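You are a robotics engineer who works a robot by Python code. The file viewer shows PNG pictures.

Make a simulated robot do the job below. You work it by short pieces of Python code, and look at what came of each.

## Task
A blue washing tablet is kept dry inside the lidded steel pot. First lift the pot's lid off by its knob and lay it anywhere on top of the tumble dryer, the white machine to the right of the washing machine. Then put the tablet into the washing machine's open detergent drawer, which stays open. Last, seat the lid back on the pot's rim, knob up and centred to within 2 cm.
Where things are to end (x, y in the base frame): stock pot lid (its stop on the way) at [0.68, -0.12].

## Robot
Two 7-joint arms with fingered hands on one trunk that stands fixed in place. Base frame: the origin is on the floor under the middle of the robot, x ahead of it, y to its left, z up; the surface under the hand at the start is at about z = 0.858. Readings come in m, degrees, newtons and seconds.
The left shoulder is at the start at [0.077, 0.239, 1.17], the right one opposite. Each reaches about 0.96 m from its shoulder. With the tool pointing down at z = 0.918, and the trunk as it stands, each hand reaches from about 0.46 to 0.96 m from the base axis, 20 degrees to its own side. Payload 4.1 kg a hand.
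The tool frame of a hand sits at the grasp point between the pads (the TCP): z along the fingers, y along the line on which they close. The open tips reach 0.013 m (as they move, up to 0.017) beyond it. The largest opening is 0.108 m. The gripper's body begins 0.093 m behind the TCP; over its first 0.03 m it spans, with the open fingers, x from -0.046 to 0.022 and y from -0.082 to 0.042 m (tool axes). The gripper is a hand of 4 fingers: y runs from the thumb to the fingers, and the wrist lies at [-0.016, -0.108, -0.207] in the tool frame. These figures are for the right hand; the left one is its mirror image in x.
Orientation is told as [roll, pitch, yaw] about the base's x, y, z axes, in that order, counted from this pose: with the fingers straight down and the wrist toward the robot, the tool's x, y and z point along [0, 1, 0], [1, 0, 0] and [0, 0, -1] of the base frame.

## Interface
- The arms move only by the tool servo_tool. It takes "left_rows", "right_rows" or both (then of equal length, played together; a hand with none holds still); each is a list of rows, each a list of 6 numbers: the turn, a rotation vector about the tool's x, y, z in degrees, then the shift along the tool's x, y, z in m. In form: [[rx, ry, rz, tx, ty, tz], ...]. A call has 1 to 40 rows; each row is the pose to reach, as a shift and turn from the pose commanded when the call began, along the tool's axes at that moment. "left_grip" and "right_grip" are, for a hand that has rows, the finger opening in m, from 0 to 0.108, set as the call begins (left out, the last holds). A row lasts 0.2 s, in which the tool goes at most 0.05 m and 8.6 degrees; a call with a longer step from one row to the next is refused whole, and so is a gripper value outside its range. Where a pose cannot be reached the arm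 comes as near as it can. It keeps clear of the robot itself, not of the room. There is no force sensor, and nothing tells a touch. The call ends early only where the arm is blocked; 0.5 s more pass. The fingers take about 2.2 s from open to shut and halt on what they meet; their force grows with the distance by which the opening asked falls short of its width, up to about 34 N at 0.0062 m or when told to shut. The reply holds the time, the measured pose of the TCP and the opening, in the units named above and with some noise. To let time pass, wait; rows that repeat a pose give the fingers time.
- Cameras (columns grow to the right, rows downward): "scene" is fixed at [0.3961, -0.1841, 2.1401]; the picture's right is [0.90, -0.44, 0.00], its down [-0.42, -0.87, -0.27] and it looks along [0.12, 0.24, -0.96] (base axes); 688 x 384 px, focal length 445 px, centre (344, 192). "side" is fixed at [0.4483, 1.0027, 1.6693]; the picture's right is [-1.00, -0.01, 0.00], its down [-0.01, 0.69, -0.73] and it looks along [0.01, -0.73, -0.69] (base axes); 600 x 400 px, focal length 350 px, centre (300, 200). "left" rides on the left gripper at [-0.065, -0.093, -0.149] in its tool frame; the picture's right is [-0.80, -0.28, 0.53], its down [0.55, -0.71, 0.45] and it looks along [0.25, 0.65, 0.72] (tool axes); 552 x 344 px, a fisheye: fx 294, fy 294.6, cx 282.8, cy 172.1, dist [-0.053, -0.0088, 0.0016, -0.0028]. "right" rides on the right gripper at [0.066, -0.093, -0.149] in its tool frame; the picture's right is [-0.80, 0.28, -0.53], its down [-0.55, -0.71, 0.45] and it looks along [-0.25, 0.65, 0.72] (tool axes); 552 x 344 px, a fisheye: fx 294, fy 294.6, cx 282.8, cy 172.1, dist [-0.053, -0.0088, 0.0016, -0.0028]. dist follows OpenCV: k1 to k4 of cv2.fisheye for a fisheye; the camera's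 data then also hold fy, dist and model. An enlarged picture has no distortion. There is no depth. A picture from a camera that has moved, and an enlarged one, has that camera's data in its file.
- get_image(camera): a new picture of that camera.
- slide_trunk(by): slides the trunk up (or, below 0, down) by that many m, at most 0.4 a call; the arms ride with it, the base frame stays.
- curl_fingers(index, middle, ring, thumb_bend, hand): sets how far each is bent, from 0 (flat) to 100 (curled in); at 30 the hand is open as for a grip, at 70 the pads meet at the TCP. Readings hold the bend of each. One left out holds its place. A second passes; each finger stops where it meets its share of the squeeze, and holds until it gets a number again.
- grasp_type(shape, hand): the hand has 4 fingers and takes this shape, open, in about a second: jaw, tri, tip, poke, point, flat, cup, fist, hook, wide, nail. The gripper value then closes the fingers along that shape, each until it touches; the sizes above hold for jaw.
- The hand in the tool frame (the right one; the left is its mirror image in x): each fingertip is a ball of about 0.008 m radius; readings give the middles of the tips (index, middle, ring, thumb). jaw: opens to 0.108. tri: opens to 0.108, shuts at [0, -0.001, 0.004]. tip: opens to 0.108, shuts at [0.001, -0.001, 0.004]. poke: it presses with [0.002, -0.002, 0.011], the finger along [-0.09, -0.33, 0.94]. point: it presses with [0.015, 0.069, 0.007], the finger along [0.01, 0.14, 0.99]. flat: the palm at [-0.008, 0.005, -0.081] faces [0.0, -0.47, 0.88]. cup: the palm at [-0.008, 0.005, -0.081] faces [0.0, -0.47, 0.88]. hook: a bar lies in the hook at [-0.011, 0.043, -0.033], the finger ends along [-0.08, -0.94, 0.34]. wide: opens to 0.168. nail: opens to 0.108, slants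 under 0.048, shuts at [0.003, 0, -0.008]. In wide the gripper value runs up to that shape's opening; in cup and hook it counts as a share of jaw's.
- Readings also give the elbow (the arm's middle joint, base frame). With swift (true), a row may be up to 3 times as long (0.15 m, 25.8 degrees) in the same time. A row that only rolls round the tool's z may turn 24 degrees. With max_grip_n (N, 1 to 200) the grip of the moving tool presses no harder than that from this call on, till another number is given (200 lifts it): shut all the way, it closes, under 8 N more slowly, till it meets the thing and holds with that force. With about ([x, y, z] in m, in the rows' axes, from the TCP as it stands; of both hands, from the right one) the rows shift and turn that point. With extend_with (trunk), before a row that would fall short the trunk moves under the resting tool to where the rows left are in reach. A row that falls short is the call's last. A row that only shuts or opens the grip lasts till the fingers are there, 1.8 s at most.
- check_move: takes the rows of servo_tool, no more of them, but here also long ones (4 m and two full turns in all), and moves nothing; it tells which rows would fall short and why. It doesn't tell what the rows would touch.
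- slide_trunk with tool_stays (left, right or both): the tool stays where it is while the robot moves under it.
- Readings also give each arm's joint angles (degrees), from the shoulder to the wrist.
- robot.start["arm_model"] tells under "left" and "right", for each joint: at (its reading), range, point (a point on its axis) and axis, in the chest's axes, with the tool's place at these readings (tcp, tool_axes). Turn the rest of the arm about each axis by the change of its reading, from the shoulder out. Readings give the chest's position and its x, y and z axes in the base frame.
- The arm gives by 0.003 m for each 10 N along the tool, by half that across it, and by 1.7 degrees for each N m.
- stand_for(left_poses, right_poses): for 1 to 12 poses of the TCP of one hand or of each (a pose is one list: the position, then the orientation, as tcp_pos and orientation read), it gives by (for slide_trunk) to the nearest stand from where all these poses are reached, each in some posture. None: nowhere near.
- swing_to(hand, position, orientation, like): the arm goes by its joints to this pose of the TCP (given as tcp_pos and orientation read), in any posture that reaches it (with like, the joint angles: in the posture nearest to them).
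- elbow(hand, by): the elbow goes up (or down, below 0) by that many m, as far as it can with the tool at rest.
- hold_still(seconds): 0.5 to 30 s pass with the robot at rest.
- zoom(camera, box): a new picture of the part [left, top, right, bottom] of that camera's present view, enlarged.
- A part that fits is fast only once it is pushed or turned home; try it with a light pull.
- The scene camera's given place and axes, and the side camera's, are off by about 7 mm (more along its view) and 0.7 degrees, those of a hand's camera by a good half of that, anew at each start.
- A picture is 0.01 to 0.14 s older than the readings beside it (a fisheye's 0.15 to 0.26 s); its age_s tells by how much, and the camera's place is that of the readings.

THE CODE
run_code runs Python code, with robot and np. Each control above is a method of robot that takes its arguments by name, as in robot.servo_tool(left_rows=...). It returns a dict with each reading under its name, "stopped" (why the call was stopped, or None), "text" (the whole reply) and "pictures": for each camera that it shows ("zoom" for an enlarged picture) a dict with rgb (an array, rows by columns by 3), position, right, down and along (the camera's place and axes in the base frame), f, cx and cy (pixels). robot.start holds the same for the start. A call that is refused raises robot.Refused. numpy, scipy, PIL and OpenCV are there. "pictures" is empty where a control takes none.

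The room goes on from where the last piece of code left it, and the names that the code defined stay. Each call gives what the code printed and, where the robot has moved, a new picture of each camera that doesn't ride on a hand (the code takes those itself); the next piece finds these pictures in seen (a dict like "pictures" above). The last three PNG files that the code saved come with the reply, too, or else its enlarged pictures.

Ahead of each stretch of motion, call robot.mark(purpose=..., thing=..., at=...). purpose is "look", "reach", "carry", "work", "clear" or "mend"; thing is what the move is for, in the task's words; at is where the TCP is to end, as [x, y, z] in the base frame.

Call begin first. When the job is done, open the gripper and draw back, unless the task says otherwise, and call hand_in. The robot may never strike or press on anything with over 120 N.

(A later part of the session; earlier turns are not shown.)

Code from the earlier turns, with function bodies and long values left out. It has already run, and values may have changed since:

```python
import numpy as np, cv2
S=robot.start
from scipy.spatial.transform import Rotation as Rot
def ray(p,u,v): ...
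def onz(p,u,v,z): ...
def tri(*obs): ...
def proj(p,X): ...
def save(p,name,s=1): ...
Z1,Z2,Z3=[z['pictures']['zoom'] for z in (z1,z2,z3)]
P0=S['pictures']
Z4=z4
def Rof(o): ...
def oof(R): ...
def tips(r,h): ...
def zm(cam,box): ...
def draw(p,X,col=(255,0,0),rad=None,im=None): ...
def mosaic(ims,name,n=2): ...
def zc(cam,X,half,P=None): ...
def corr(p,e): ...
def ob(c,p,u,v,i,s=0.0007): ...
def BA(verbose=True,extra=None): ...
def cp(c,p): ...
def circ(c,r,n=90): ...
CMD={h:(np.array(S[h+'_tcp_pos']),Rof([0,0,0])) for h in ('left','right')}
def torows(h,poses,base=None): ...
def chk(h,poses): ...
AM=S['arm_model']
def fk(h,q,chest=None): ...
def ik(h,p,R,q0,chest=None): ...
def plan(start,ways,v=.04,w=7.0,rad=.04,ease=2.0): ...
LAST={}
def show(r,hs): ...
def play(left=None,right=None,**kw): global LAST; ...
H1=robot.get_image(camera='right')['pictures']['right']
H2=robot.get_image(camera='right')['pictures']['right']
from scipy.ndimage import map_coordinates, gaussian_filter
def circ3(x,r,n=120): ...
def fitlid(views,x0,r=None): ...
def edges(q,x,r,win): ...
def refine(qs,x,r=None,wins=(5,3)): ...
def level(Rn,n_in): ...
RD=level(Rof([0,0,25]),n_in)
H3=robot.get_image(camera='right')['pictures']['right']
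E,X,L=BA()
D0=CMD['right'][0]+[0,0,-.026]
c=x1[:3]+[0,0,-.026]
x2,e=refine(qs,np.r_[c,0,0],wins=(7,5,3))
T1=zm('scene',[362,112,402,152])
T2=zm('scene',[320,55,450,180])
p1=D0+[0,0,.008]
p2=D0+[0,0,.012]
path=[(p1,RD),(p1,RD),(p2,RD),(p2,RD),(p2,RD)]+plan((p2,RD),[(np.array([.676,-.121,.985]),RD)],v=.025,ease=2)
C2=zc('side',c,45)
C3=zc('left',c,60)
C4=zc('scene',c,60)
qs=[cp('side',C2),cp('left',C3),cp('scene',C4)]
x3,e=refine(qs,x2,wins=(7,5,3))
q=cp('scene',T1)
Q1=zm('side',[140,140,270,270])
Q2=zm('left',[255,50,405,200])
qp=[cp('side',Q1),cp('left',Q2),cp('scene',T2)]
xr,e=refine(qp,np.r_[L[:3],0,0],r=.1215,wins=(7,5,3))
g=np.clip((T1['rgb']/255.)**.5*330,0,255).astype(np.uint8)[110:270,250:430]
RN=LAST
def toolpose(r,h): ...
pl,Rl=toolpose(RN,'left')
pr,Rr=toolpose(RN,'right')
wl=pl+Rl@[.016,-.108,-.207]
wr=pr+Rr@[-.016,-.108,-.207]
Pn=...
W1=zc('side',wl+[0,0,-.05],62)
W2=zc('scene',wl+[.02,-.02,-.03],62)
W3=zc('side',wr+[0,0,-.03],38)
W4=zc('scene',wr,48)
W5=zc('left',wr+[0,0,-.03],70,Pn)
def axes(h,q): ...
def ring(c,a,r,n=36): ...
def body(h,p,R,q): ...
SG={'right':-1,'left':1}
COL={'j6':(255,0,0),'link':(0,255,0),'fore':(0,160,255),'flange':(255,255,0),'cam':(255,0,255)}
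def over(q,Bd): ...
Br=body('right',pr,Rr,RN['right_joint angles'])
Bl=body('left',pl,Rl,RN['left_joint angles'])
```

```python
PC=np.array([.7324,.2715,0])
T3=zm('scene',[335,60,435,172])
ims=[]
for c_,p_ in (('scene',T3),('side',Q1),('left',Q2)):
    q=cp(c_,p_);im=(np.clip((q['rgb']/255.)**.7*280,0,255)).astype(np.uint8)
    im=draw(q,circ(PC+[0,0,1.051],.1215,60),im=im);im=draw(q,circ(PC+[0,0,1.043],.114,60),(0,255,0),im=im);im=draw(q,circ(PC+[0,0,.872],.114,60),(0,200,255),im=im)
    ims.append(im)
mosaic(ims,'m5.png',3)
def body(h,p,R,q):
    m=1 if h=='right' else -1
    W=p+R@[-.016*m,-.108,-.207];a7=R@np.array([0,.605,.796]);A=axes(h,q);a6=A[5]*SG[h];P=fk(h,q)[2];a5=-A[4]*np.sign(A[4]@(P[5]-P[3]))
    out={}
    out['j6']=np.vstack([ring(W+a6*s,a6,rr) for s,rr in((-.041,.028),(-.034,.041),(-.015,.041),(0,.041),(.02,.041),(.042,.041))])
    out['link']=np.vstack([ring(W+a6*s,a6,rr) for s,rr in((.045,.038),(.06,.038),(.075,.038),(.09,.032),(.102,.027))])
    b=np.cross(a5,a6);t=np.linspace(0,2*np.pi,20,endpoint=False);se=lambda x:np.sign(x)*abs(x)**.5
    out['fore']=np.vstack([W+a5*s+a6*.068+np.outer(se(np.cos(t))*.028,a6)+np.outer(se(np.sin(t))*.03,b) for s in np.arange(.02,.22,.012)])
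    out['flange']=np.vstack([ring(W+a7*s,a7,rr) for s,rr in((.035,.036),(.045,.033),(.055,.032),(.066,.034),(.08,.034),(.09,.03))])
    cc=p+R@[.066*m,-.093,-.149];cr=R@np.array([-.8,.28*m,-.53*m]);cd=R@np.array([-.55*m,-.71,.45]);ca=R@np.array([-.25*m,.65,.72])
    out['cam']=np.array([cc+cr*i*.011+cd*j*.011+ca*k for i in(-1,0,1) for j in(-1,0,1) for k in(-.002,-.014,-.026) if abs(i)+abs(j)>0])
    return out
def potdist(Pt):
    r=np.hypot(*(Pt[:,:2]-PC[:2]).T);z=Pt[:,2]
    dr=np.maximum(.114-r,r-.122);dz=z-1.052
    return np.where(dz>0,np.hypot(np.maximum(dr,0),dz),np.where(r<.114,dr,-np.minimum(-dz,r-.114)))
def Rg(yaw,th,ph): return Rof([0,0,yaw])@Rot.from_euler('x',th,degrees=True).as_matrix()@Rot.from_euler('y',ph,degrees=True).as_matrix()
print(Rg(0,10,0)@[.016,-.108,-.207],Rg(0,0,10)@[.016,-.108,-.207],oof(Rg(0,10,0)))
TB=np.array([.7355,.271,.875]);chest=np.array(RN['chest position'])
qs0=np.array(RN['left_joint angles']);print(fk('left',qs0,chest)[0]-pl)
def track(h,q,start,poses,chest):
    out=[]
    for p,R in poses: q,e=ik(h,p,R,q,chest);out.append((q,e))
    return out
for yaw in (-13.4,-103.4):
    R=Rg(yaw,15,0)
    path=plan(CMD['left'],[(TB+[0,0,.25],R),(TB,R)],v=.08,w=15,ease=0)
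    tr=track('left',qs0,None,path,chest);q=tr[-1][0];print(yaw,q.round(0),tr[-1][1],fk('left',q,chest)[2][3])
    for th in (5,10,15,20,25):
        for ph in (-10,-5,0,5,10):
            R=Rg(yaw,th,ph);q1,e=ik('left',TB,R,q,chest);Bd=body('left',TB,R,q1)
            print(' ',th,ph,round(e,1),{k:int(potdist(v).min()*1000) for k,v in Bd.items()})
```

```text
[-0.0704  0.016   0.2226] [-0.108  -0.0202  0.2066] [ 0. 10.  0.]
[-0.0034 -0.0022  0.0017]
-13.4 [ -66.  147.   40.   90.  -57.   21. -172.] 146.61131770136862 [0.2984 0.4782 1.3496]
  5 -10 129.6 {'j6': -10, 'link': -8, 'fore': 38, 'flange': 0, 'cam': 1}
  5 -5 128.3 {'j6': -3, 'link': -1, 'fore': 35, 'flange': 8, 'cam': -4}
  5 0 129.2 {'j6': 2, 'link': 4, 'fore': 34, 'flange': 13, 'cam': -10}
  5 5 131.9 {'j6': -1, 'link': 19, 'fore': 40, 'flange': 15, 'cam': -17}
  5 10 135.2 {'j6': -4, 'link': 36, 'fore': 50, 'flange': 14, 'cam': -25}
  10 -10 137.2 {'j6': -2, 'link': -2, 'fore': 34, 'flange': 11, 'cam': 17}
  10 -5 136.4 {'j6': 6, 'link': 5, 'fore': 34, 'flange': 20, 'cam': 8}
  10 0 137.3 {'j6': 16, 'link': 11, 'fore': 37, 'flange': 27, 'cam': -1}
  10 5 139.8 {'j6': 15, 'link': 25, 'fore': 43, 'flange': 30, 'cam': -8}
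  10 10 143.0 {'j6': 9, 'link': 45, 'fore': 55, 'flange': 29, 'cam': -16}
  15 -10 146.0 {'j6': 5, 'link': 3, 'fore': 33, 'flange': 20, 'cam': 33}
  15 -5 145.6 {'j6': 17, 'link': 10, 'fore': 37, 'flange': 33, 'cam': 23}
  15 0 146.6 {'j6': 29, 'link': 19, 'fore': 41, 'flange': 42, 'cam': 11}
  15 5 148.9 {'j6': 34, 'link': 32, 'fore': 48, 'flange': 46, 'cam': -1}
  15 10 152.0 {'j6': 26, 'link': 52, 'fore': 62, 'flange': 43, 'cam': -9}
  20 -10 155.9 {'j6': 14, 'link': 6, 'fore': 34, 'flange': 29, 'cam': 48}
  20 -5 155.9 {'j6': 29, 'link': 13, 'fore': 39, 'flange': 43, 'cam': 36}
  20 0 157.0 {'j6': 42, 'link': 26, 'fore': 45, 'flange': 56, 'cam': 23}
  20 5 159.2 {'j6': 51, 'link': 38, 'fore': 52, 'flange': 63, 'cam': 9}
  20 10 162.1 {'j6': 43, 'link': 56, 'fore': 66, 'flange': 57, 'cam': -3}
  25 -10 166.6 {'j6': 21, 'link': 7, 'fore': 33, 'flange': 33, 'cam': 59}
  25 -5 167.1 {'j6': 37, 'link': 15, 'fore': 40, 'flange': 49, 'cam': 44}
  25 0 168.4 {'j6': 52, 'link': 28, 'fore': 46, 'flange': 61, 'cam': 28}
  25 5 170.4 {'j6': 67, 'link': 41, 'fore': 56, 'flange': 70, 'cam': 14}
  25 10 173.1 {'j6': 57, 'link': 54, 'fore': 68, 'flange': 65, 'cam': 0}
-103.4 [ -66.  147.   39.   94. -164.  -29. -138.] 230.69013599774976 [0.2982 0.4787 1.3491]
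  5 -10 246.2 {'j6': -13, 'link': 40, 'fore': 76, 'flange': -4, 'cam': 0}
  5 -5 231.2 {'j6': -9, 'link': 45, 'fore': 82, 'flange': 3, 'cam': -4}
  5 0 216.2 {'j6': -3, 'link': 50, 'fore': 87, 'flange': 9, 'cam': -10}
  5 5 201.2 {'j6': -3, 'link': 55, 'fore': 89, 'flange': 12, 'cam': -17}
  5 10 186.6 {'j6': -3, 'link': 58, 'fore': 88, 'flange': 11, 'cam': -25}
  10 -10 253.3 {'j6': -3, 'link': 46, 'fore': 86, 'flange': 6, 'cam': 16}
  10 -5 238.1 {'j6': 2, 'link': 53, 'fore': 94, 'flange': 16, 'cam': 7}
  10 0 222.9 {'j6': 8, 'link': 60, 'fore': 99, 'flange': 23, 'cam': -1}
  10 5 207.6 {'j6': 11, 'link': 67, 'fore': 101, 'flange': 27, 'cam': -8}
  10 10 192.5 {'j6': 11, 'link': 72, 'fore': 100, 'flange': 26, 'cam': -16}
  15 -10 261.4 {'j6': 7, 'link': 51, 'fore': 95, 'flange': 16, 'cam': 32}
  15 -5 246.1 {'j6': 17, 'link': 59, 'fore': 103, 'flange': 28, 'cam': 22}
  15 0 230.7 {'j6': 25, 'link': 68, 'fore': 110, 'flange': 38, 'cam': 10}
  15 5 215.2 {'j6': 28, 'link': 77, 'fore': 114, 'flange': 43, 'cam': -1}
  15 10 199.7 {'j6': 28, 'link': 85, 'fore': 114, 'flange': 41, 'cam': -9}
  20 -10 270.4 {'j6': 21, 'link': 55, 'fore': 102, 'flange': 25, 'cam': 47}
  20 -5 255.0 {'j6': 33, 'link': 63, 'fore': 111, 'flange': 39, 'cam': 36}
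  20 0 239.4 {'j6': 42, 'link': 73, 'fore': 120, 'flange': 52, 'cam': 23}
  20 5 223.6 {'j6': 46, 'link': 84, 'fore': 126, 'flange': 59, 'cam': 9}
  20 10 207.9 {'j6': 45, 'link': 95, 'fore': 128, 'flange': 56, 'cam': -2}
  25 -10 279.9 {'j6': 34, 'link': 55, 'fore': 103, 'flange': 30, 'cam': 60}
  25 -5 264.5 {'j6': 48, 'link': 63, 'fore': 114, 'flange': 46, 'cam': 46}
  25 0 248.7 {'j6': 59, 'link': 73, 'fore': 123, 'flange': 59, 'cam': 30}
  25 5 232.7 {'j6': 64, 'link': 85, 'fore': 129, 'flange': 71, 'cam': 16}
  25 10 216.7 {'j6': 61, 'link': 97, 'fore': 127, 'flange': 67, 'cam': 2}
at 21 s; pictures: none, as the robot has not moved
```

```python
for yaw in (-13.4,76.6,-103.4):
    R=Rg(yaw,10,-3)
    path=plan(CMD['left'],[(TB+[0,0,.27],R),(TB,R)],v=.045,w=8,ease=0)
    print(yaw,len(path),chk('left',path)[:700])
rng=np.random.default_rng(0)
lo,hi=np.array(AM['left']['range']).T
for yaw in (-13.4,76.6,-103.4):
    R=Rg(yaw,10,-3);p=TB+R@[0,.02,0];sols=[]
    for k in range(40):
        q,e=ik('left',p,R,rng.uniform(lo,hi),chest)
        if e<.5: sols.append(q)
    print('yaw',yaw,len(sols))
    for q in sorted(sols,key=lambda q:(q[5]>0,q[0])):
        Bd=body('left',p,R,q);print('  ',q.round(0),fk('left',q,chest)[2][3].round(2),{k:int(potdist(v).min()*1000) for k,v in Bd.items()})
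```

```text
e': 60, 'flange': 39, 'cam': 18}
   [101.  -3. 133.  61. -79. -58. -58.] [0.46 0.11 1.21] {'j6': 25, 'link': 87, 'fore': 66, 'flange': 39, 'cam': 18}
   [105.   2. 147.  61. -91. -50. -59.] [0.46 0.13 1.25] {'j6': 25, 'link': 87, 'fore': 76, 'flange': 39, 'cam': 18}
   [  47.   21.   13.   68. -158.   92.  165.] [0.38 0.34 0.96] {'j6': 13, 'link': -5, 'fore': -94, 'flange': 39, 'cam': 18}
   [  47.   25.    5.   66. -151.   89.  169.] [0.38 0.36 0.97] {'j6': 13, 'link': -3, 'fore': -86, 'flange': 39, 'cam': 18}
   [  47.   17.   19.   69. -164.   94.  160.] [0.39 0.31 0.95] {'j6': 13, 'link': -8, 'fore': -100, 'flange': 39, 'cam': 18}
   [  47.   17.   19.   69. -164.   94.  160.] [0.39 0.31 0.95] {'j6': 13, 'link': -8, 'fore': -100, 'flange': 39, 'cam': 18}
   [  61.   50.  -52.   61. -106.   63. -172.] [0.39 0.45 1.1 ] {'j6': 17, 'link': 4, 'fore': 11, 'flange': 39, 'cam': 18}
   [  61.   50.  -52.   61. -106.   63. -172.] [0.39 0.45 1.1 ] {'j6': 17, 'link': 4, 'fore': 11, 'flange': 39, 'cam': 18}
   [  64.   51.  -58.   61. -102.   60. -171.] [0.4  0.46 1.12] {'j6': 17, 'link': 5, 'fore': 13, 'flange': 39, 'cam': 18}
   [ 75. -13.  91.  82. 138.  85. 114.] [0.42 0.1  1.05] {'j6': 20, 'link': -23, 'fore': -36, 'flange': 39, 'cam': 18}
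   [  78.   55.  -89.   61.  -80.   46. -171.] [0.41 0.45 1.19] {'j6': 17, 'link': 5, 'fore': 19, 'flange': 39, 'cam': 18}
   [  78.   55.  -89.   61.  -80.   46. -171.] [0.41 0.45 1.19] {'j6': 17, 'link': 5, 'fore': 19, 'flange': 39, 'cam': 18}
   [  81.   55.  -97.   62.  -75.   42. -172.] [0.41 0.45 1.2 ] {'j6': 17, 'link': 4, 'fore': 20, 'flange': 39, 'cam': 18}
   [  97.   50. -135.   66.  -35.   25.  172.] [0.43 0.4  1.27] {'j6': 14, 'link': -2, 'fore': 22, 'flange': 39, 'cam': 18}
   [  97.   50. -135.   66.  -35.   25.  172.] [0.43 0.4  1.27] {'j6': 14, 'link': -2, 'fore': 22, 'flange': 39, 'cam': 18}
   [ 102.   46. -147.   70.  -14.   19.  158.] [0.43 0.38 1.29] {'j6': 13, 'link': -9, 'fore': 21, 'flange': 39, 'cam': 18}
   [ 102.   46. -147.   70.  -14.   19.  158.] [0.43 0.38 1.29] {'j6': 13, 'link': -9, 'fore': 21, 'flange': 39, 'cam': 18}
   [106.  -1. 147.  85. 109.  53.  92.] [0.45 0.11 1.24] {'j6': 14, 'link': -22, 'fore': -7, 'flange': 39, 'cam': 18}
   [106.  -1. 147.  85. 109.  53.  92.] [0.45 0.11 1.24] {'j6': 14, 'link': -22, 'fore': -7, 'flange': 39, 'cam': 18}
yaw 76.6 28
   [  49.    8.   -2.   69.  -15. -111.   81.] [0.39 0.24 0.95] {'j6': 13, 'link': -22, 'fore': -107, 'flange': 39, 'cam': 14}
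   [  49.    7.   -1.   69.  -17. -110.   80.] [0.39 0.24 0.95] {'j6': 13, 'link': -22, 'fore': -108, 'flange': 39, 'cam': 14}
   [  51.    2.    8.   67.  -26. -108.   75.] [0.39 0.21 0.95] {'j6': 12, 'link': -20, 'fore': -109, 'flange': 39, 'cam': 14}
   [  52.   -1.   14.   66.  -32. -105.   71.] [0.39 0.19 0.96] {'j6': 12, 'link': -19, 'fore': -106, 'flange': 39, 'cam': 14}
   [  55.   -6.   26.   64.  -44. -100.   66.] [0.4  0.15 0.97] {'j6': 12, 'link': -19, 'fore': -98, 'flange': 39, 'cam': 14}
   [ 63. -14.  49.  62. -62. -90.  59.] [0.4 0.1 1. ] {'j6': 13, 'link': -16, 'fore': -73, 'flange': 39, 'cam': 14}
   [ 64. -15.  52.  62. -65. -88.  59.] [0.4  0.1  1.01] {'j6': 13, 'link': -15, 'fore': -68, 'flange': 39, 'cam': 14}
   [ 67. -16.  58.  62. -69. -85.  58.] [0.4  0.09 1.02] {'j6': 13, 'link': -15, 'fore': -60, 'flange': 39, 'cam': 14}
   [ 68. -17.  62.  61. -72. -84.  57.] [0.41 0.08 1.03] {'j6': 13, 'link': -15, 'fore': -55, 'flange': 39, 'cam': 14}
   [ 82. -19.  91.  61. -91. -70.  55.] [0.41 0.05 1.09] {'j6': 13, 'link': -14, 'fore': -14, 'flange': 39, 'cam': 14}
   [  94.   47. -114.   86.   83.  -71.  138.] [0.44 0.39 1.25] {'j6': 14, 'link': -19, 'fore': 4, 'flange': 39, 'cam': 14}
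   [ 103.   42. -130.   86.   93.  -60.  139.] [0.45 0.35 1.3 ] {'j6': 14, 'link': -18, 'fore': 11, 'flange': 39, 'cam': 14}
   [ 104.   41. -133.   86.   94.  -58.  138.] [0.45 0.34 1.3 ] {'j6': 14, 'link': -18, 'fore': 12, 'flange': 39, 'cam': 14}
   [ 104.   40. -134.   86.   95.  -57.  138.] [0.45 0.33 1.3 ] {'j6': 14, 'link': -18, 'fore': 12, 'flange': 39, 'cam': 14}
   [ 105.  -10.  147.   64. -138.  -45.   67.] [0.44 0.06 1.21] {'j6': 12, 'link': -19, 'fore': -6, 'flange': 39, 'cam': 14}
   [ 110.   33. -147.   85.  107.  -47.  136.] [0.45 0.28 1.33] {'j6': 14, 'link': -20, 'fore': 17, 'flange': 39, 'cam': 14}
   [  48.   15.    7.   76.  164.  114. -113.] [0.39 0.3  0.96] {'j6': 18, 'link': 53, 'fore': -79, 'flange': 39, 'cam': 14}
   [  48.   15.    7.   76.  164.  114. -113.] [0.39 0.3  0.96] {'j6': 18, 'link': 53, 'fore': -79, 'flange': 39, 'cam': 14}
   [  60.   39.  -38.   66. -146.  104.  -82.] [0.41 0.4  1.07] {'j6': 22, 'link': 77, 'fore': -5, 'flange': 39, 'cam': 14}
   [  80.   47.  -84.   62. -110.   84.  -69.] [0.43 0.41 1.19] {'j6': 25, 'link': 88, 'fore': 58, 'flange': 39, 'cam': 14}
   [  83.   47.  -90.   62. -105.   81.  -68.] [0.44 0.4  1.2 ] {'j6': 25, 'link': 89, 'fore': 63, 'flange': 39, 'cam': 14}
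   [  90.   46. -106.   61.  -94.   74.  -67.] [0.44 0.39 1.23] {'j6': 25, 'link': 90, 'fore': 74, 'flange': 39, 'cam': 14}
   [  95.   44. -117.   61.  -86.   68.  -67.] [0.45 0.37 1.26] {'j6': 25, 'link': 90, 'fore': 80, 'flange': 39, 'cam': 14}
   [  97.   43. -122.   61.  -82.   66.  -67.] [0.45 0.36 1.26] {'j6': 25, 'link': 90, 'fore': 83, 'flange': 39, 'cam': 14}
   [ 103.   39. -138.   61.  -68.   57.  -69.] [0.45 0.33 1.29] {'j6': 25, 'link': 88, 'fore': 88, 'flange': 39, 'cam': 14}
   [ 105.   37. -143.   62.  -64.   55.  -70.] [0.45 0.32 1.3 ] {'j6': 24, 'link': 87, 'fore': 89, 'flange': 39, 'cam': 14}
   [ 106.   36. -147.   62.  -60.   53.  -71.] [0.45 0.31 1.3 ] {'j6': 24, 'link': 86, 'fore': 89, 'flange': 39, 'cam': 14}
   [ 106.   36. -147.   62.  -60.   53.  -71.] [0.45 0.31 1.3 ] {'j6': 24, 'link': 86, 'fore': 89, 'flange': 39, 'cam': 14}
yaw -103.4 18
   [  62.   31.  -30.   56.   79. -101.  -75.] [0.43 0.36 1.06] {'j6': 20, 'link': 78, 'fore': -11, 'flange': 35, 'cam': 18}
   [  62.   32.  -32.   56.   81. -100.  -75.] [0.43 0.36 1.07] {'j6': 20, 'link': 78, 'fore': -8, 'flange': 35, 'cam': 18}
   [  72.    4.   47.   39.   -6. -115. -106.] [0.46 0.2  1.08] {'j6': 15, 'link': 53, 'fore': -8, 'flange': 35, 'cam': 18}
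   [ 76.  42. -72.  55. 115. -81. -78.] [0.44 0.38 1.16] {'j6': 19, 'link': 75, 'fore': 50, 'flange': 35, 'cam': 18}
   [ 79.  42. -78.  54. 121. -79. -80.] [0.45 0.38 1.17] {'j6': 19, 'link': 74, 'fore': 57, 'flange': 35, 'cam': 18}
   [ 80.  42. -82.  54. 124. -77. -81.] [0.45 0.38 1.18] {'j6': 19, 'link': 73, 'fore': 61, 'flange': 35, 'cam': 18}
   [ 83.  42. -87.  53. 128. -76. -83.] [0.45 0.37 1.19] {'j6': 18, 'link': 72, 'fore': 66, 'flange': 35, 'cam': 18}
   [  92.    8.  134.   27.  -92.  -93. -120.] [0.47 0.2  1.18] {'j6': 15, 'link': 43, 'fore': 67, 'flange': 35, 'cam': 18}
   [  62.   21.   15.   33. -149.  110.   74.] [0.44 0.31 1.05] {'j6': 9, 'link': -20, 'fore': -49, 'flange': 35, 'cam': 18}
   [ 68.  34. -45.  27. -90.  94.  80.] [0.44 0.36 1.1 ] {'j6': 9, 'link': -22, 'fore': -15, 'flange': 35, 'cam': 18}
   [ 73.  38. -75.  29. -62.  87.  79.] [0.45 0.37 1.13] {'j6': 9, 'link': -21, 'fore': -9, 'flange': 35, 'cam': 18}
   [ 77.  39. -90.  31. -48.  83.  77.] [0.45 0.37 1.14] {'j6': 9, 'link': -21, 'fore': -9, 'flange': 35, 'cam': 18}
   [ 78.   0.  92.  54. 125. 112.  42.] [0.46 0.18 1.09] {'j6': 14, 'link': -8, 'fore': -6, 'flange': 35, 'cam': 18}
   [ 79.   0.  94.  54. 123. 111.  41.] [0.46 0.18 1.09] {'j6': 14, 'link': -7, 'fore': -5, 'flange': 35, 'cam': 18}
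   [  79.   40. -101.   32.  -38.   80.   75.] [0.45 0.37 1.16] {'j6': 9, 'link': -21, 'fore': -7, 'flange': 35, 'cam': 18}
   [ 85.   1. 108.  55. 110. 106.  37.] [0.46 0.17 1.13] {'j6': 15, 'link': -5, 'fore': 11, 'flange': 35, 'cam': 18}
   [ 85.   1. 110.  56. 109. 105.  37.] [0.47 0.17 1.13] {'j6': 16, 'link': -5, 'fore': 13, 'flange': 35, 'cam': 18}
   [ 98.  11. 147.  55.  76.  86.  36.] [0.47 0.2  1.22] {'j6': 16, 'link': -5, 'fore': 20, 'flange': 35, 'cam': 18}
at 21 s; pictures: scene, side
```

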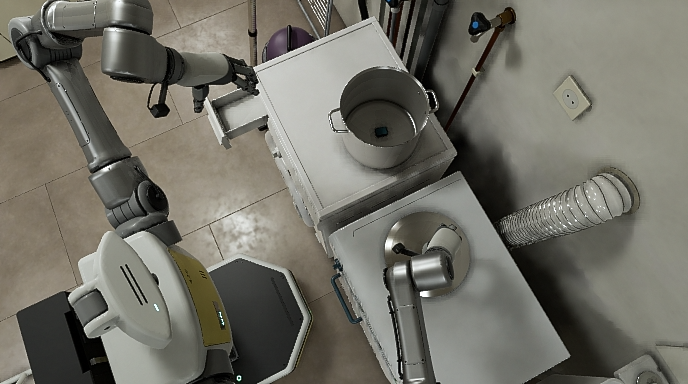

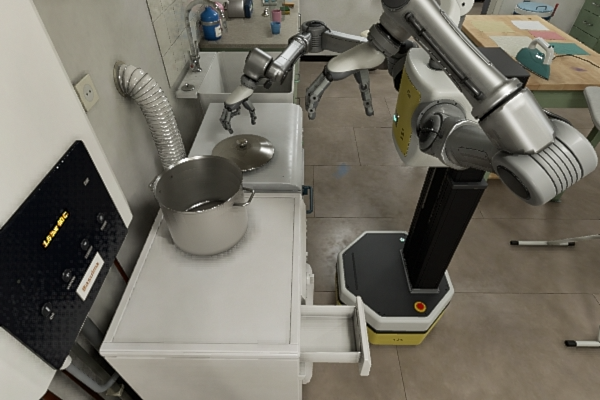

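View /workdir/runs/start0/m5.png

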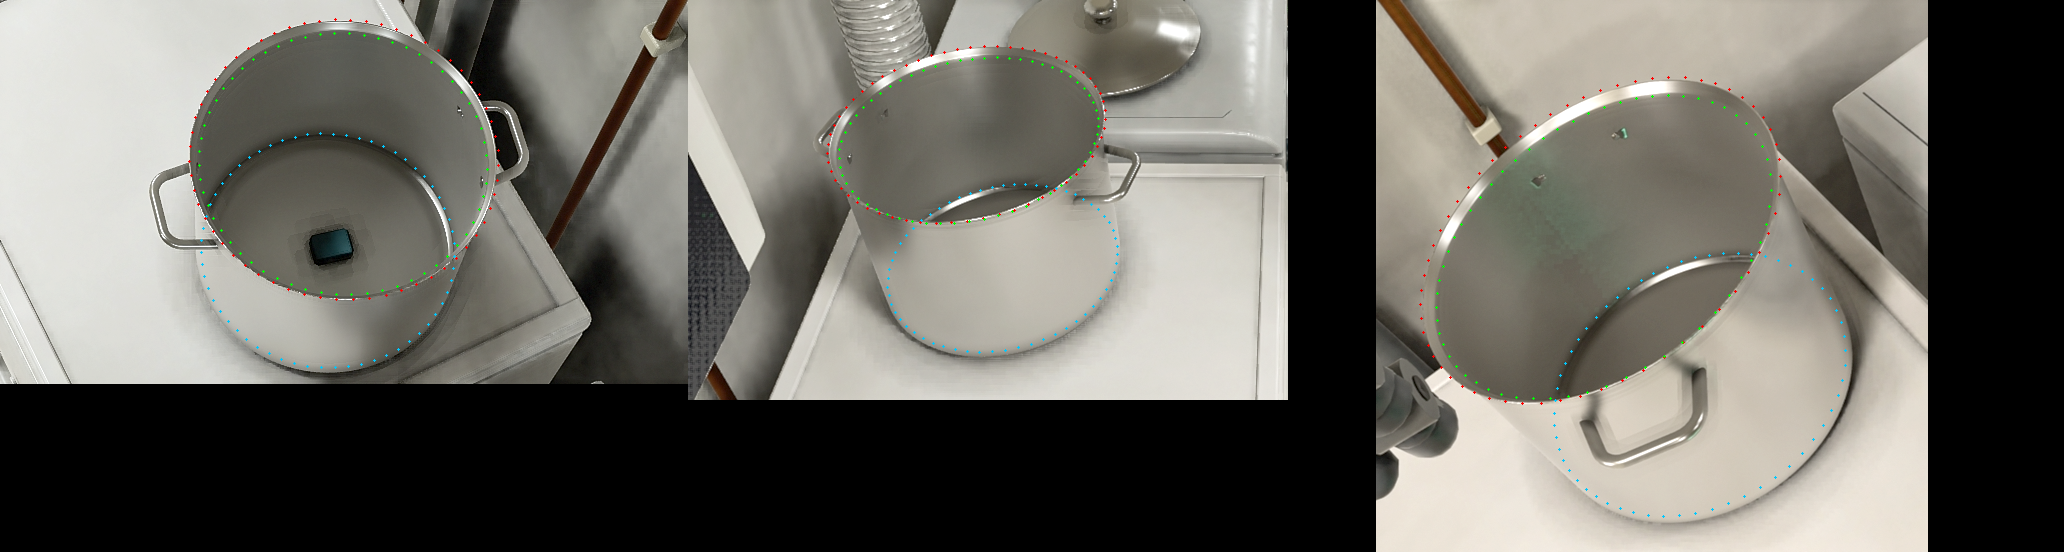

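```python
for yaw in (-13.4,76.6):
    R=Rg(yaw,10,-3);p=TB+R@[0,.02,0]
    path=plan(CMD['left'],[(p+[0,0,.25],R),(p,R)],v=.045,w=8,ease=0)
    print(yaw,len(path),chk('left',path)[:600])
R=Rg(76.6,10,-3);p=TB+R@[0,.02,0]
for k in (.25,):
    for q0 in ([90,46,-106,61,-94,74,-67],[100,55,-90,61,-94,74,-67],[20,115,30,114,-66,91,-140],[-50,140,60,70,-66,91,-70]):
        q,e=ik('left',p+[0,0,k],R,np.array(q0,float),chest);print(q.round(0),round(e,1),fk('left',q,chest)[2][3])
```

```text
-13.4 16 left hand would fall short: row 8, 9, 10, 11, 12, 13, 14, 15, 16 (row 8: joint 1, 2 at its end (1 is at the shoulder); short by 0.005 m and 0.0 degrees; another posture of the arm reaches the last pose; with extend_with the robot looks for a place from which the rows are in reach)
left fingertips at the last pose, as now bent (base frame): [[0.809, 0.243, 0.859], [0.813, 0.261, 0.858], [0.819, 0.278, 0.86], [0.696, 0.286, 0.881]]
76.6 16 left hand would fall short: row 8, 9, 10, 11, 12, 13, 14, 15, 16 (row 8: joint 1, 2 at its end (1 is at the shoulder); short by 0.041 m and 8.0 degrees; another posture of the arm reaches the last pose; with extend_with the robot looks for a place from which the rows are in reach)
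left fingertips at the last pose, as now bent (base frame): [[0.761, 0.345, 0.859], [0.743, 0.349, 0.858], [0.725, 0.355, 0.86], [0.718, 0.232, 0.881]]
[ 109.   52. -102.   58.  -88.   93.  -80.] 0.0 [0.4064 0.3865 1.3545]
[106.  53. -96.  58. -92.  95. -80.] 0.0 [0.4093 0.3921 1.3423]
[-66. 147.  74.  76. -86.  80. -75.] 105.8 [0.2992 0.4671 1.364 ]
[-66. 147.  74.  76. -86.  80. -75.] 105.8 [0.2992 0.4671 1.364 ]
at 21 s; pictures: scene, side
```

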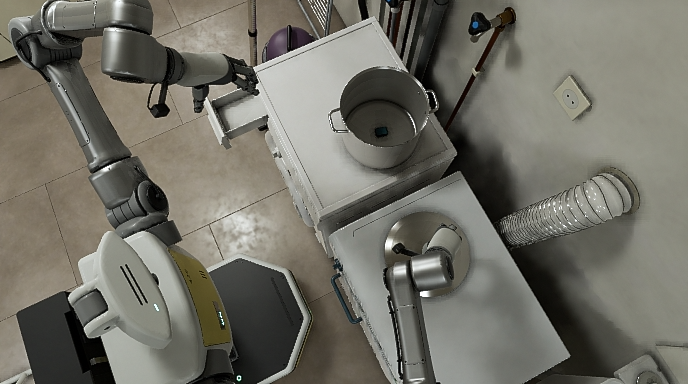

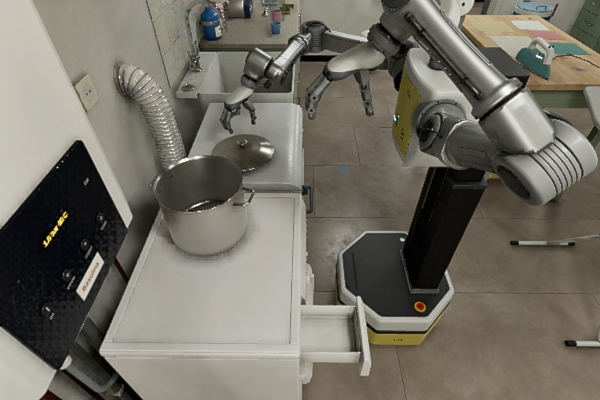

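```python
RG=Rg(76.6,10,-4);pg=TB+RG@[0,.016,0]
hov=pg+[0,0,.27]
qh,e=ik('left',hov,RG,np.array([108,52,-100,58,-92,95,-80.]),chest);print(qh.round(0),e)
for t in np.linspace(0,1,11):
    q=qs0+(qh-qs0)*t;p,R,P=fk('left',q,chest);print(round(t,1),p.round(3),oof(R).round(0),'elbow',P[3].round(2),'wrist',P[5].round(2))
DR1=zm('scene',[195,75,285,160]);DR2=zm('side',[280,280,390,390])
a,b=cp('scene',Z4),cp('side',Z3)
print('drawer front-left top',tri((a,216,118),(b,392,263)))
print('drawer front-right top',tri((a,281,260),(b,371,96)))
print('drawer back-right top',tri((a,470,179),(b,176,93)))
print('drawer floor front-right',[onz(b,365,133,z) for z in (.74,.75,.76)])
print('drawer floor front-left',[onz(a,245,152,z) for z in (.74,.75,.76)])
print('front panel top corners',tri((a,262,283),(b,383,61)),tri((a,190,100),(b,420,292)))
```

```text
[109.  53. -98.  58. -90.  95. -80.] 0.00016858426729873393
0.0 [0.36  0.322 1.302] [-0. -0. -0.] elbow [0.08 0.58 1.35] wrist [0.25 0.34 1.51]
0.1 [0.397 0.352 1.297] [-12.   3.   9.] elbow [0.1  0.59 1.32] wrist [0.29 0.39 1.5 ]
0.2 [0.439 0.372 1.28 ] [-21.   9.  16.] elbow [0.13 0.6  1.29] wrist [0.34 0.44 1.48]
0.3 [0.485 0.379 1.255] [-28.  17.  21.] elbow [0.16 0.6  1.26] wrist [0.4  0.46 1.45]
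0.4 [0.532 0.371 1.224] [-30.  25.  26.] elbow [0.21 0.6  1.25] wrist [0.46 0.47 1.42]
0.5 [0.577 0.352 1.192] [-29.  31.  32.] elbow [0.25 0.58 1.24] wrist [0.52 0.45 1.4 ]
0.6 [0.617 0.325 1.161] [-23.  36.  40.] elbow [0.3  0.55 1.25] wrist [0.57 0.41 1.37]
0.7 [0.652 0.3   1.135] [-15.  36.  50.] elbow [0.34 0.52 1.26] wrist [0.62 0.36 1.36]
0.8 [0.683 0.282 1.118] [-7. 31. 60.] elbow [0.37 0.48 1.29] wrist [0.65 0.31 1.35]
0.9 [0.712 0.278 1.118] [-3. 22. 69.] elbow [0.39 0.44 1.32] wrist [0.68 0.27 1.35]
1.0 [0.739 0.286 1.142] [-4. 10. 77.] elbow [0.4  0.39 1.36] wrist [0.69 0.22 1.36]
drawer front-left top (array([0.2992, 0.6358, 0.8147]), [0.0001, 0.0001])
drawer front-right top (array([0.3004, 0.5108, 0.8133]), [0.0005, 0.0005])
drawer back-right top (array([0.4468, 0.5101, 0.8126]), [0.0, 0.0])
drawer floor front-right [array([0.2968, 0.5013, 0.74  ]), array([0.2983, 0.5067, 0.75  ]), array([0.2999, 0.512 , 0.76  ])]
drawer floor front-left [array([0.3032, 0.6451, 0.74  ]), array([0.3038, 0.6392, 0.75  ]), array([0.3045, 0.6333, 0.76  ])]
front panel top corners (array([0.2871, 0.4911, 0.8298]), [0.0046, 0.0046]) (array([0.2855, 0.6561, 0.8181]), [0.002, 0.002])
at 21 s; pictures: 099_zoom.png, 100_zoom.png
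```

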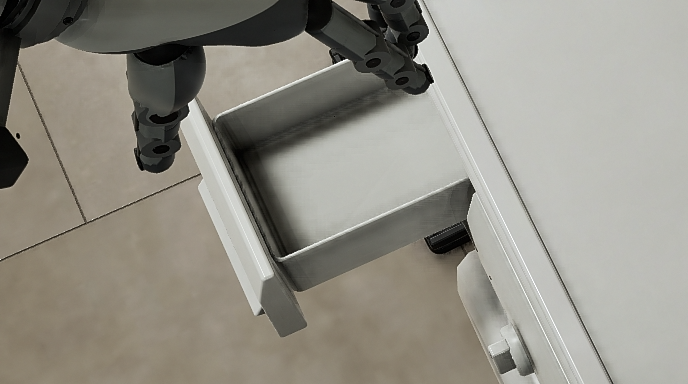

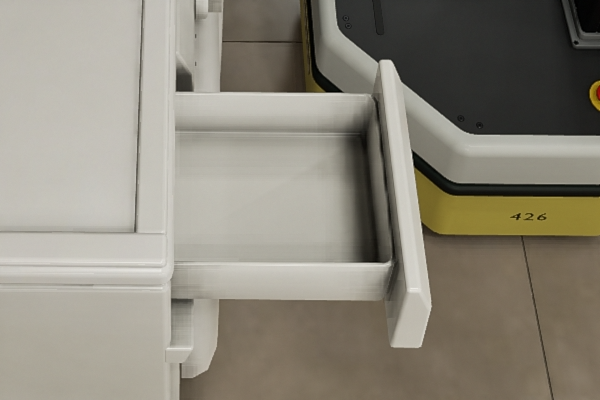

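```python
robot.mark(purpose='reach',thing='blue washing tablet in the pot',at=[float(v) for v in pg])
r=robot.curl_fingers(index=72,middle=72,ring=95,thumb_bend=37,hand='left')
print(r['left_fingertips'],r['left_bend'])
hov=pg+[0,0,.28]
r=robot.swing_to(hand='left',position=[float(v) for v in hov],orientation=[float(v) for v in oof(RG)],like=[float(v) for v in qh])
CMD['left']=(hov.copy(),RG);LAST=r;show(r,['left','right']);print(r['left_fingertips'],r['left_elbow'])
HL1=robot.get_image(camera='left')['pictures']['left'];save(draw(cp('left',HL1),TB),'l.png',2)
TZ1=zc('left',TB,25,{'left':HL1});save(draw(cp('left',TZ1),TB),'m1.png')
```

```text
[[-0.0078, 0.003, 0.002], [0.0099, 0.0026, -0.0003], [0.0254, -0.0238, -0.0389], [0.0064, -0.0523, 0.0029]] [72.0, 72.0, 87.0, 40.0]
t 26.3 stopped None chest [0.0043, 0.0003, 1.1723]
left [0.7394, 0.2854, 1.1538] [-3.7, 10.1, 76.7] open 0.0419 bend [72.0, 72.0, 95.0, 40.0] q [109.9, 53.3, -97.5, 58.3, -89.8, 96.5, -79.7] cmd [0.7392 0.2863 1.1522] [-4.  10.  76.6]
right [0.6734, -0.1214, 0.9853] [0.8, 4.9, 25.2] open 0.0748 bend [42.0, 42.0, 95.0, 42.0] q [76.6, 56.2, -70.9, 112.1, 65.3, -65.3, 52.2] cmd [ 0.676 -0.121  0.985] [ 1.   4.9 25. ]
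[[-0.0078, 0.003, 0.002], [0.0099, 0.0026, -0.0003], [0.0258, -0.0162, -0.0582], [0.0064, -0.0523, 0.0029]] [0.4012, 0.3917, 1.363]
at 26 s; pictures: scene, side, l.png, m1.png
```

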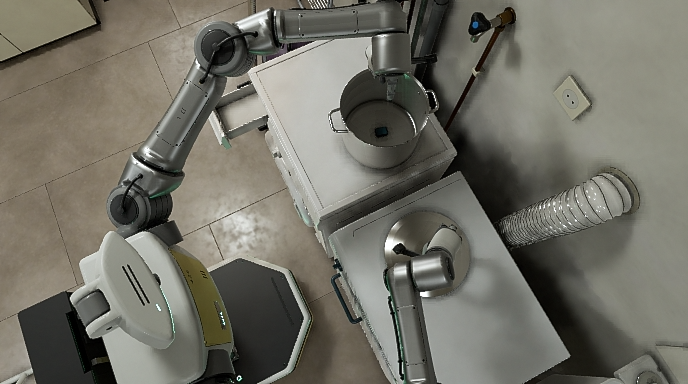

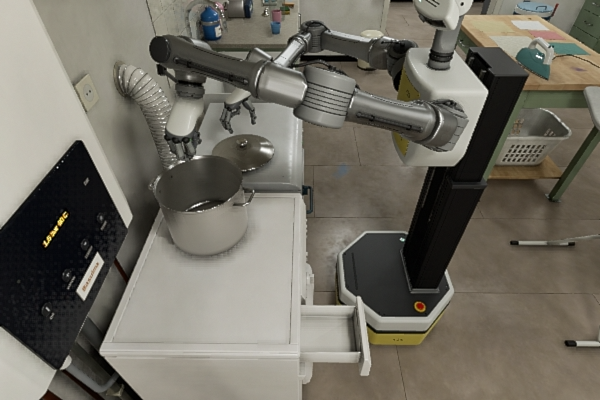

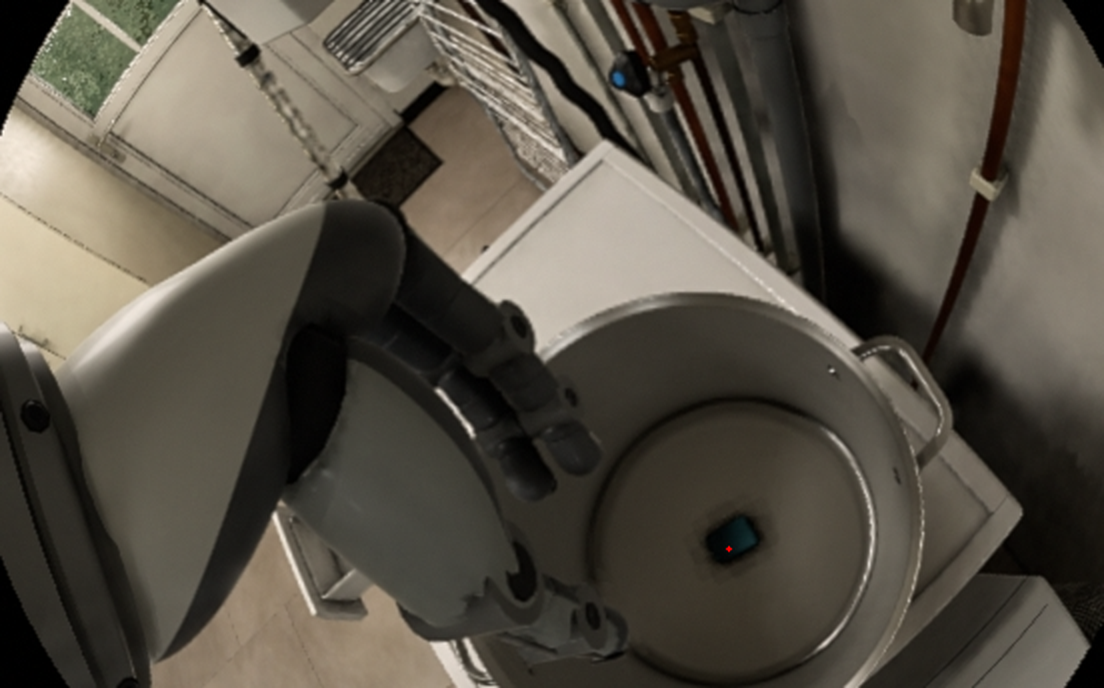

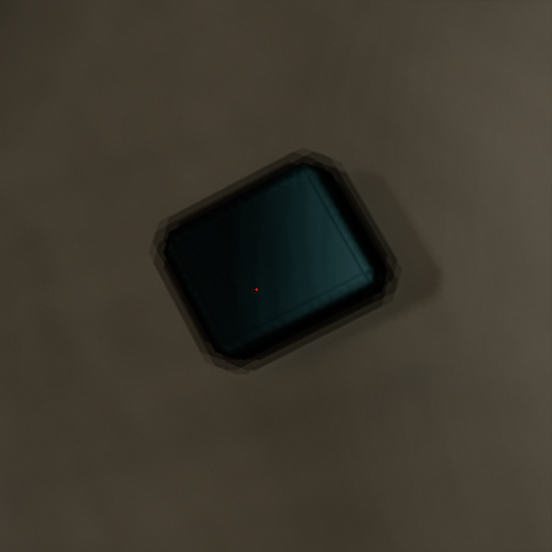

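```python
HL1=robot.get_image(camera='left')['pictures']['left'];PL={'left':HL1}
U1=zc('left',X['wl'],22,PL);U2=zc('left',X['wr'],22,PL);U3=zc('left',X['v2'],22,PL);U4=zm('left',[250,135,480,344]);U5=zc('left',X['dl'],22,PL)
TLn=tips(r,'left');U6=zm('left',[230,190,330,344])
ims=[draw(cp('left',U1),X['wl']),draw(cp('left',U2),X['wr']),draw(cp('left',U3),X['v2']),draw(cp('left',U4),np.vstack([circ(PC+[0,0,1.051],.120,90),circ(PC+[0,0,.872],.114,60)])),draw(cp('left',U5),X['dl']),draw(cp('left',U6),TLn,rad=.008)]
ims=[(np.clip((i/255.)**.7*280,0,255)).astype(np.uint8) for i in ims]
mosaic(ims,'m6.png',3)
print(HL1['position'],TZ1['position'],HL1['along'],TZ1['along'],TZ1['f'])
```

```text
[0.7786 0.2116 1.3191] [0.7786 0.2116 1.3191] [-0.0774  0.5421 -0.8367] [-0.0774  0.5421 -0.8367] 2059.2
at 26 s; pictures: m6.png
```

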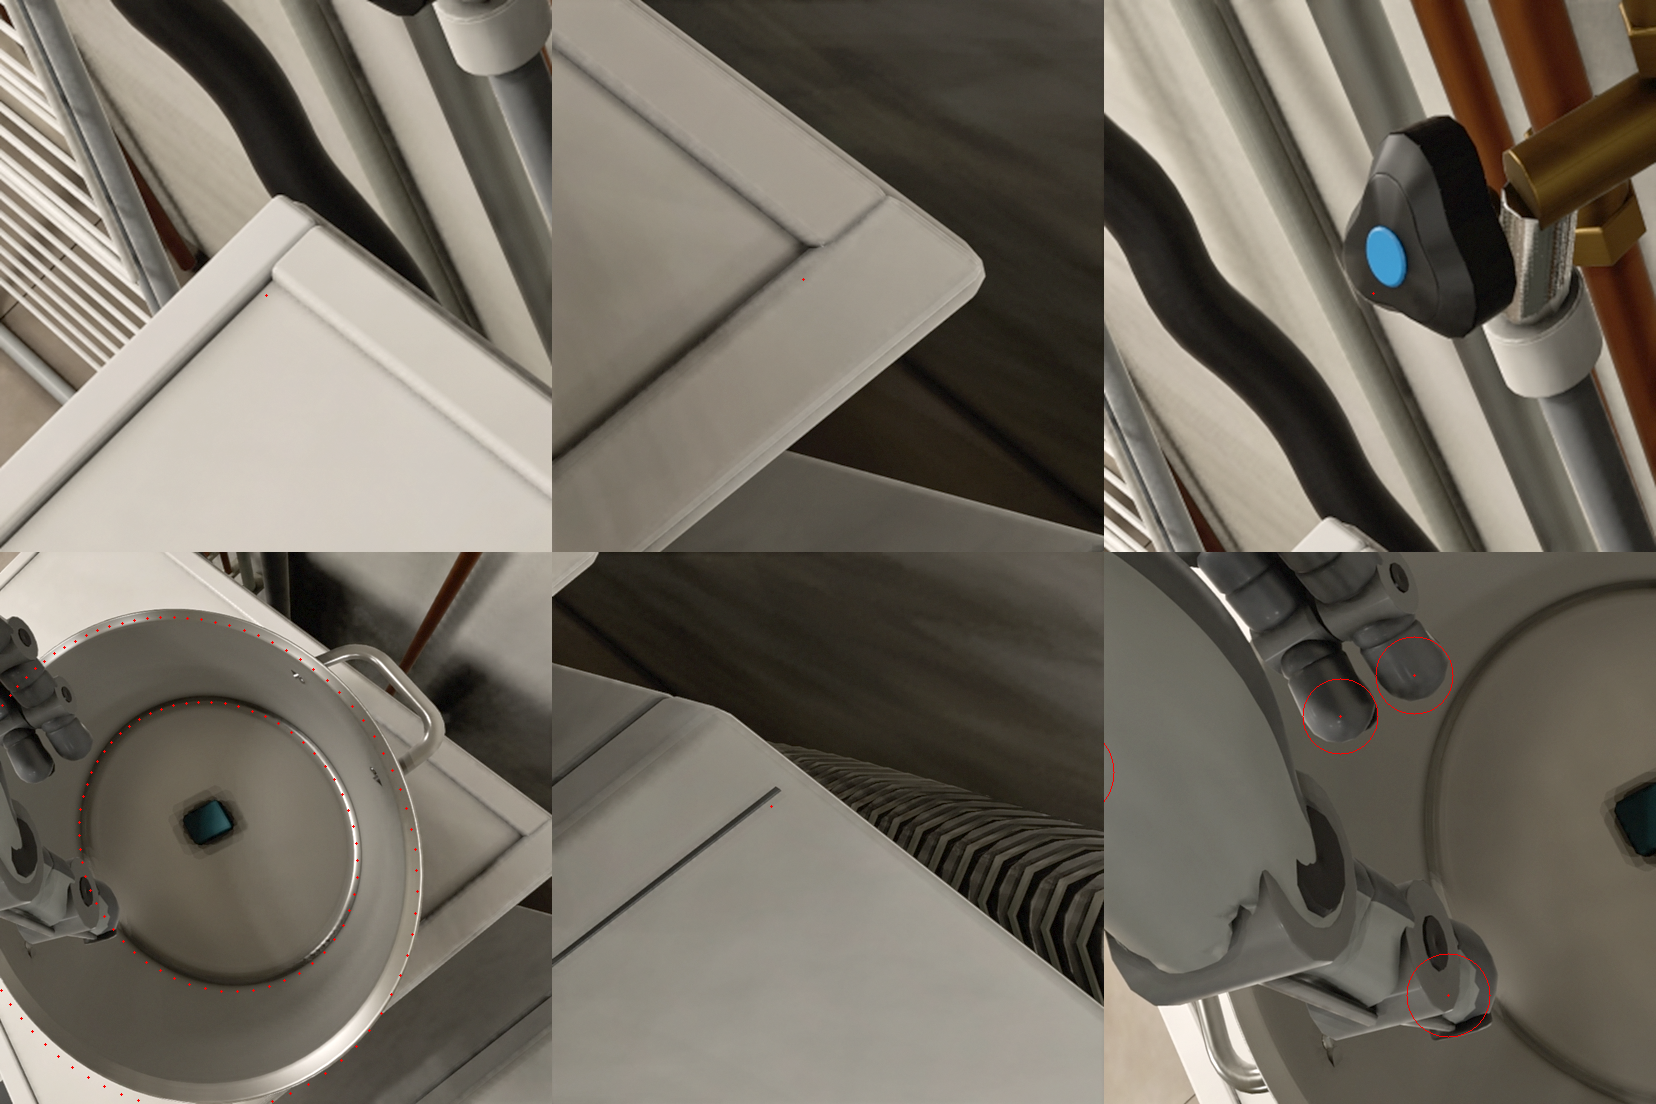

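```python
for pic,rr in ((P0['left'],S),(HL1,r)):
    p_,R_=toolpose(rr,'left');print(R_.T@(pic['position']-p_),R_.T@pic['along'],R_.T@pic['right'])
ob('left',U1,275,272,'wl',.0015);ob('left',U2,820-552,246,'wr',.0015);ob('left',U3,1386-1104,256,'v2',.001);ob('left',U5,778-552,790-552,'dl')
ob('left',U6,1414-1104,665-552,TLn[0],.002);ob('left',U6,1340-1104,705-552,TLn[1],.002)
ob('left',TZ1,270,257,'tab',.001);ob('scene',T1,337,182,'tab',.001)
E,X,L=BA()
qp=[cp('side',Q1),cp('left',Q2),cp('scene',T2),cp('left',U4)]
xr,e=refine(qp,np.r_[L[:2],1.051,0,0],r=.120,wins=(7,5,3));print(xr,e)
g=lambda p,k=.5,s=330:np.clip((p['rgb']/255.)**k*s,0,255).astype(np.uint8)
mosaic([g(TZ1),draw(qp[3],circ3(xr,.12,60))],'m6.png',2)
```

```text
[-0.0644 -0.0947 -0.1492] [0.2482 0.6504 0.7181] [-0.7984 -0.2825  0.5317]
[-0.0648 -0.0908 -0.1479] [0.247  0.6486 0.7199] [-0.7981 -0.2853  0.5307]
[[-0.0005  0.005  -0.0044  0.0124 -0.0052  0.003 ]
 [ 0.0037 -0.0041 -0.0146 -0.0031  0.0005 -0.0017]
 [ 0.0025 -0.0027  0.0042 -0.0008 -0.004   0.0012]
 [ 0.0023 -0.0006  0.0098 -0.0012  0.0033  0.0048]]
lid [0.7355 0.274  1.051  0.1232] [0.0009 0.0007 0.0013 0.0004] cost 28.643950600091095
de [0.5155 0.0181 0.8597] [0.0008 0.0009 0.0015]
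dk [0.5254 0.033  0.8605] [0.0008 0.0009 0.0014]
dl [0.8899 0.0348 0.8575] [0.0011 0.0008 0.0014]
knob [0.7352 0.2738 1.0951] [0.0009 0.0007 0.0014]
s1 [1.0939 0.0444 1.1891] [0.0017 0.0011 0.0016]
s2 [1.094  0.0252 1.1891] [0.0017 0.0011 0.0016]
tab [0.7396 0.2744 0.8752] [0.001  0.0012 0.0039]
v2 [0.9681 0.6711 0.9126] [0.0022 0.0038 0.0038]
valve [0.9846 0.3011 1.2106] [0.0017 0.001  0.0015]
wl [0.8993 0.647  0.8604] [0.0013 0.0015 0.0021]
wr [0.8999 0.1354 0.8601] [0.0015 0.0011 0.0023]
[('side', 'tip', 0.9), ('side', 'tip', 1.3), ('side', 'tip', 2.4), ('side', 'tip', 2.6), ('scene', 'tip', 1.4), ('scene', 'tip', 1.8), ('right', 'tip', 0.8), ('right', 'tip', 0.8), ('right', 'tip', 0.7), ('right', 'tip', 2.4), ('left', 'tip', 2.3), ('left', 'tip', 2.9), ('left', 'tip', 2.6), ('left', 'tip', 3.9), ('scene', 'knob', 0.5), ('side', 'knob', 1.0), ('right', 'knob', 0.8), ('left', 'knob', 0.8), ('scene', 'valve', 0.2), ('left', 'valve', 0.2), ('right', 'valve', 0.2), ('scene', 's1', 0.1), ('side', 's1', 0.1), ('right', 's1', 0.1), ('scene', 's2', 0.0), ('side', 's2', 0.1), ('right', 's2', 0.1), ('scene', 'dl', 0.3), ('left', 'dl', 0.1), ('right', 'dl', 0.2), ('scene', 'wl', 0.2), ('side', 'wl', 0.6), ('right', 'wl', 0.2), ('scene', 'wr', 1.0), ('right', 'wr', 0.8), ('scene', 'v2', 3.2), ('right', 'v2', 0.7), ('right', 'dl', 0.0), ('right', 'dk', 0.3), ('side', 'dk', 0.2), ('scene', 'dk', 0.3), ('left', 'dk', 0.3), ('right', 'de', 0.4), ('side', 'de', 0.2), ('scene', 'de', 0.4), ('left', 'de', 0.1), ('left', 'wl', 0.5), ('left', 'wr', 1.5), ('left', 'v2', 1.3), ('left', 'dl', 0.1), ('left', 'tip', 1.0), ('left', 'tip', 1.3), ('left', 'tab', 0.3), ('scene', 'tab', 0.3)]
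[ 0.7337  0.2737  1.0498  0.001  -0.0019] 0.9431829579095163
at 26 s; pictures: m6.png
```

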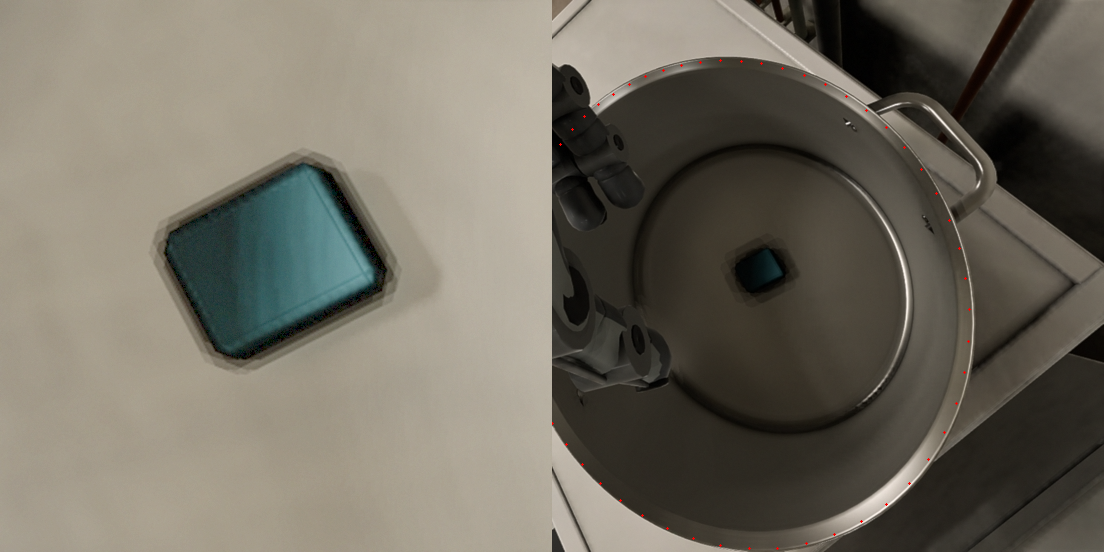

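```python
import json,glob
for f in sorted(glob.glob('pics/*.json')):
    j=json.load(open(f));P_=np.array(j['position'])
    if np.linalg.norm(P_-[.27,.26,1.449])<.02:
        key=tuple(j['position'])
        if key!=globals().get('_k'): print(f,j['position'],j['along'],j.get('age_s'))
        _k=key
print()
for nm,pic,tc,oo in (('S',P0['right'],S['right_tcp_pos'],S['right_orientation']),('H1',H1,[0.73,0.2733,1.1392],[0.1,0.2,31.7]),('H2',H2,[0.7292,0.2709,1.0952],[0.1,0.2,31.7]),('H3',H3,[0.6741,-0.1214,0.9282],[0.9,5.2,25.1]),('Pn',Pn['right'],RN['right_tcp_pos'],RN['right_orientation'])):
    R_=Rof(oo);print(nm,R_.T@(pic['position']-np.array(tc)),R_.T@pic['along'])
R_=Rof(RN['left_orientation']);print('Pn left',R_.T@(Pn['left']['position']-np.array(RN['left_tcp_pos'])))
for nm,rr in (('S',S),('RN',RN),('now',r)):
    for h in ('left','right'):
        print(nm,h,fk(h,np.array(rr[h+'_joint angles']),rr['chest position'])[0]-rr[h+'_tcp_pos'])
```

```text
pics/000_left.json [0.2704, 0.2599, 1.4493] [0.6491, 0.2482, -0.7192] 0.245
pics/042_zoom.json [0.2699, 0.2599, 1.4495] [0.6483, 0.2478, -0.72] 0.245
pics/049_zoom.json [0.2704, 0.2602, 1.4494] [0.6482, 0.2474, -0.7202] 0.219
pics/053_zoom.json [0.2704, 0.2601, 1.4494] [0.6482, 0.2474, -0.7202] 0.236
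pics/061_zoom.json [0.2705, 0.2595, 1.4495] [0.6482, 0.2477, -0.7201] 0.22
pics/071_zoom.json [0.2703, 0.259, 1.4493] [0.6483, 0.2471, -0.7201] 0.221
pics/079_zoom.json [0.2717, 0.2605, 1.4491] [0.6474, 0.2464, -0.7212] 0.221

S [ 0.066  -0.0946 -0.1496] [-0.247   0.6514  0.7173]
H1 [ 0.066  -0.0936 -0.1493] [-0.2459  0.6502  0.7189]
H2 [ 0.065  -0.0937 -0.1494] [-0.2479  0.6498  0.7186]
H3 [ 0.0675 -0.094  -0.1496] [-0.25    0.6514  0.7164]
Pn [ 0.0669 -0.0925 -0.1499] [-0.249   0.6488  0.719 ]
Pn left [-0.0642 -0.0925 -0.1487]
S left [-0.0042 -0.0006  0.0009]
S right [-0.0053 -0.001   0.0005]
RN left [-0.0034 -0.0022  0.0017]
RN right [-0.0029 -0.0024  0.0026]
now left [-0.0048 -0.0009  0.0021]
now right [-0.0045 -0.001   0.0038]
at 26 s; pictures: none, as the robot has not moved
```

```python
from scipy.spatial import ConvexHull
def toolfromcam(pic,h):
    m=1 if h=='right' else -1
    return None
def outline(p,thr=None,seed=None):
    im=gaussian_filter(p['rgb'][...,0].astype(float),1.0)
    u,v=np.round(seed).astype(int)
    m=(im<thr).astype(np.uint8);n,lab=cv2.connectedComponents(m);m=(lab==lab[v,u]).astype(np.uint8)
    c=max(cv2.findContours(m,cv2.RETR_EXTERNAL,cv2.CHAIN_APPROX_NONE)[0],key=len);return cv2.convexHull(c)[:,0].astype(float)
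print(TZ1['rgb'][260,140:200:3,0],TZ1['rgb'][270,360:410:3,0]);print(T1['rgb'][190,265:300:2,0],T1['rgb'][190,380:415:2,0],T1['rgb'][220:255:2,330,0])
```

```text
[65 66 65 66 61 40 41 40 23  5  0  1  3  2  3  3  3  4  3  3] [27 26 24 14  9  3  2  1  0  9 13 31 45 43 53 55 54]
[34 35 32 34 34 28  1  1  0  1  1  3  4  5  5  4  3  4] [23 24 25 27 22 27  9  0  6 34 35 35 34 35 34 47 47 53] [ 3  2  1  1  3  1  1  1  1  5 10 11 18 23 25 29 37 40]
at 26 s; pictures: none, as the robot has not moved
```

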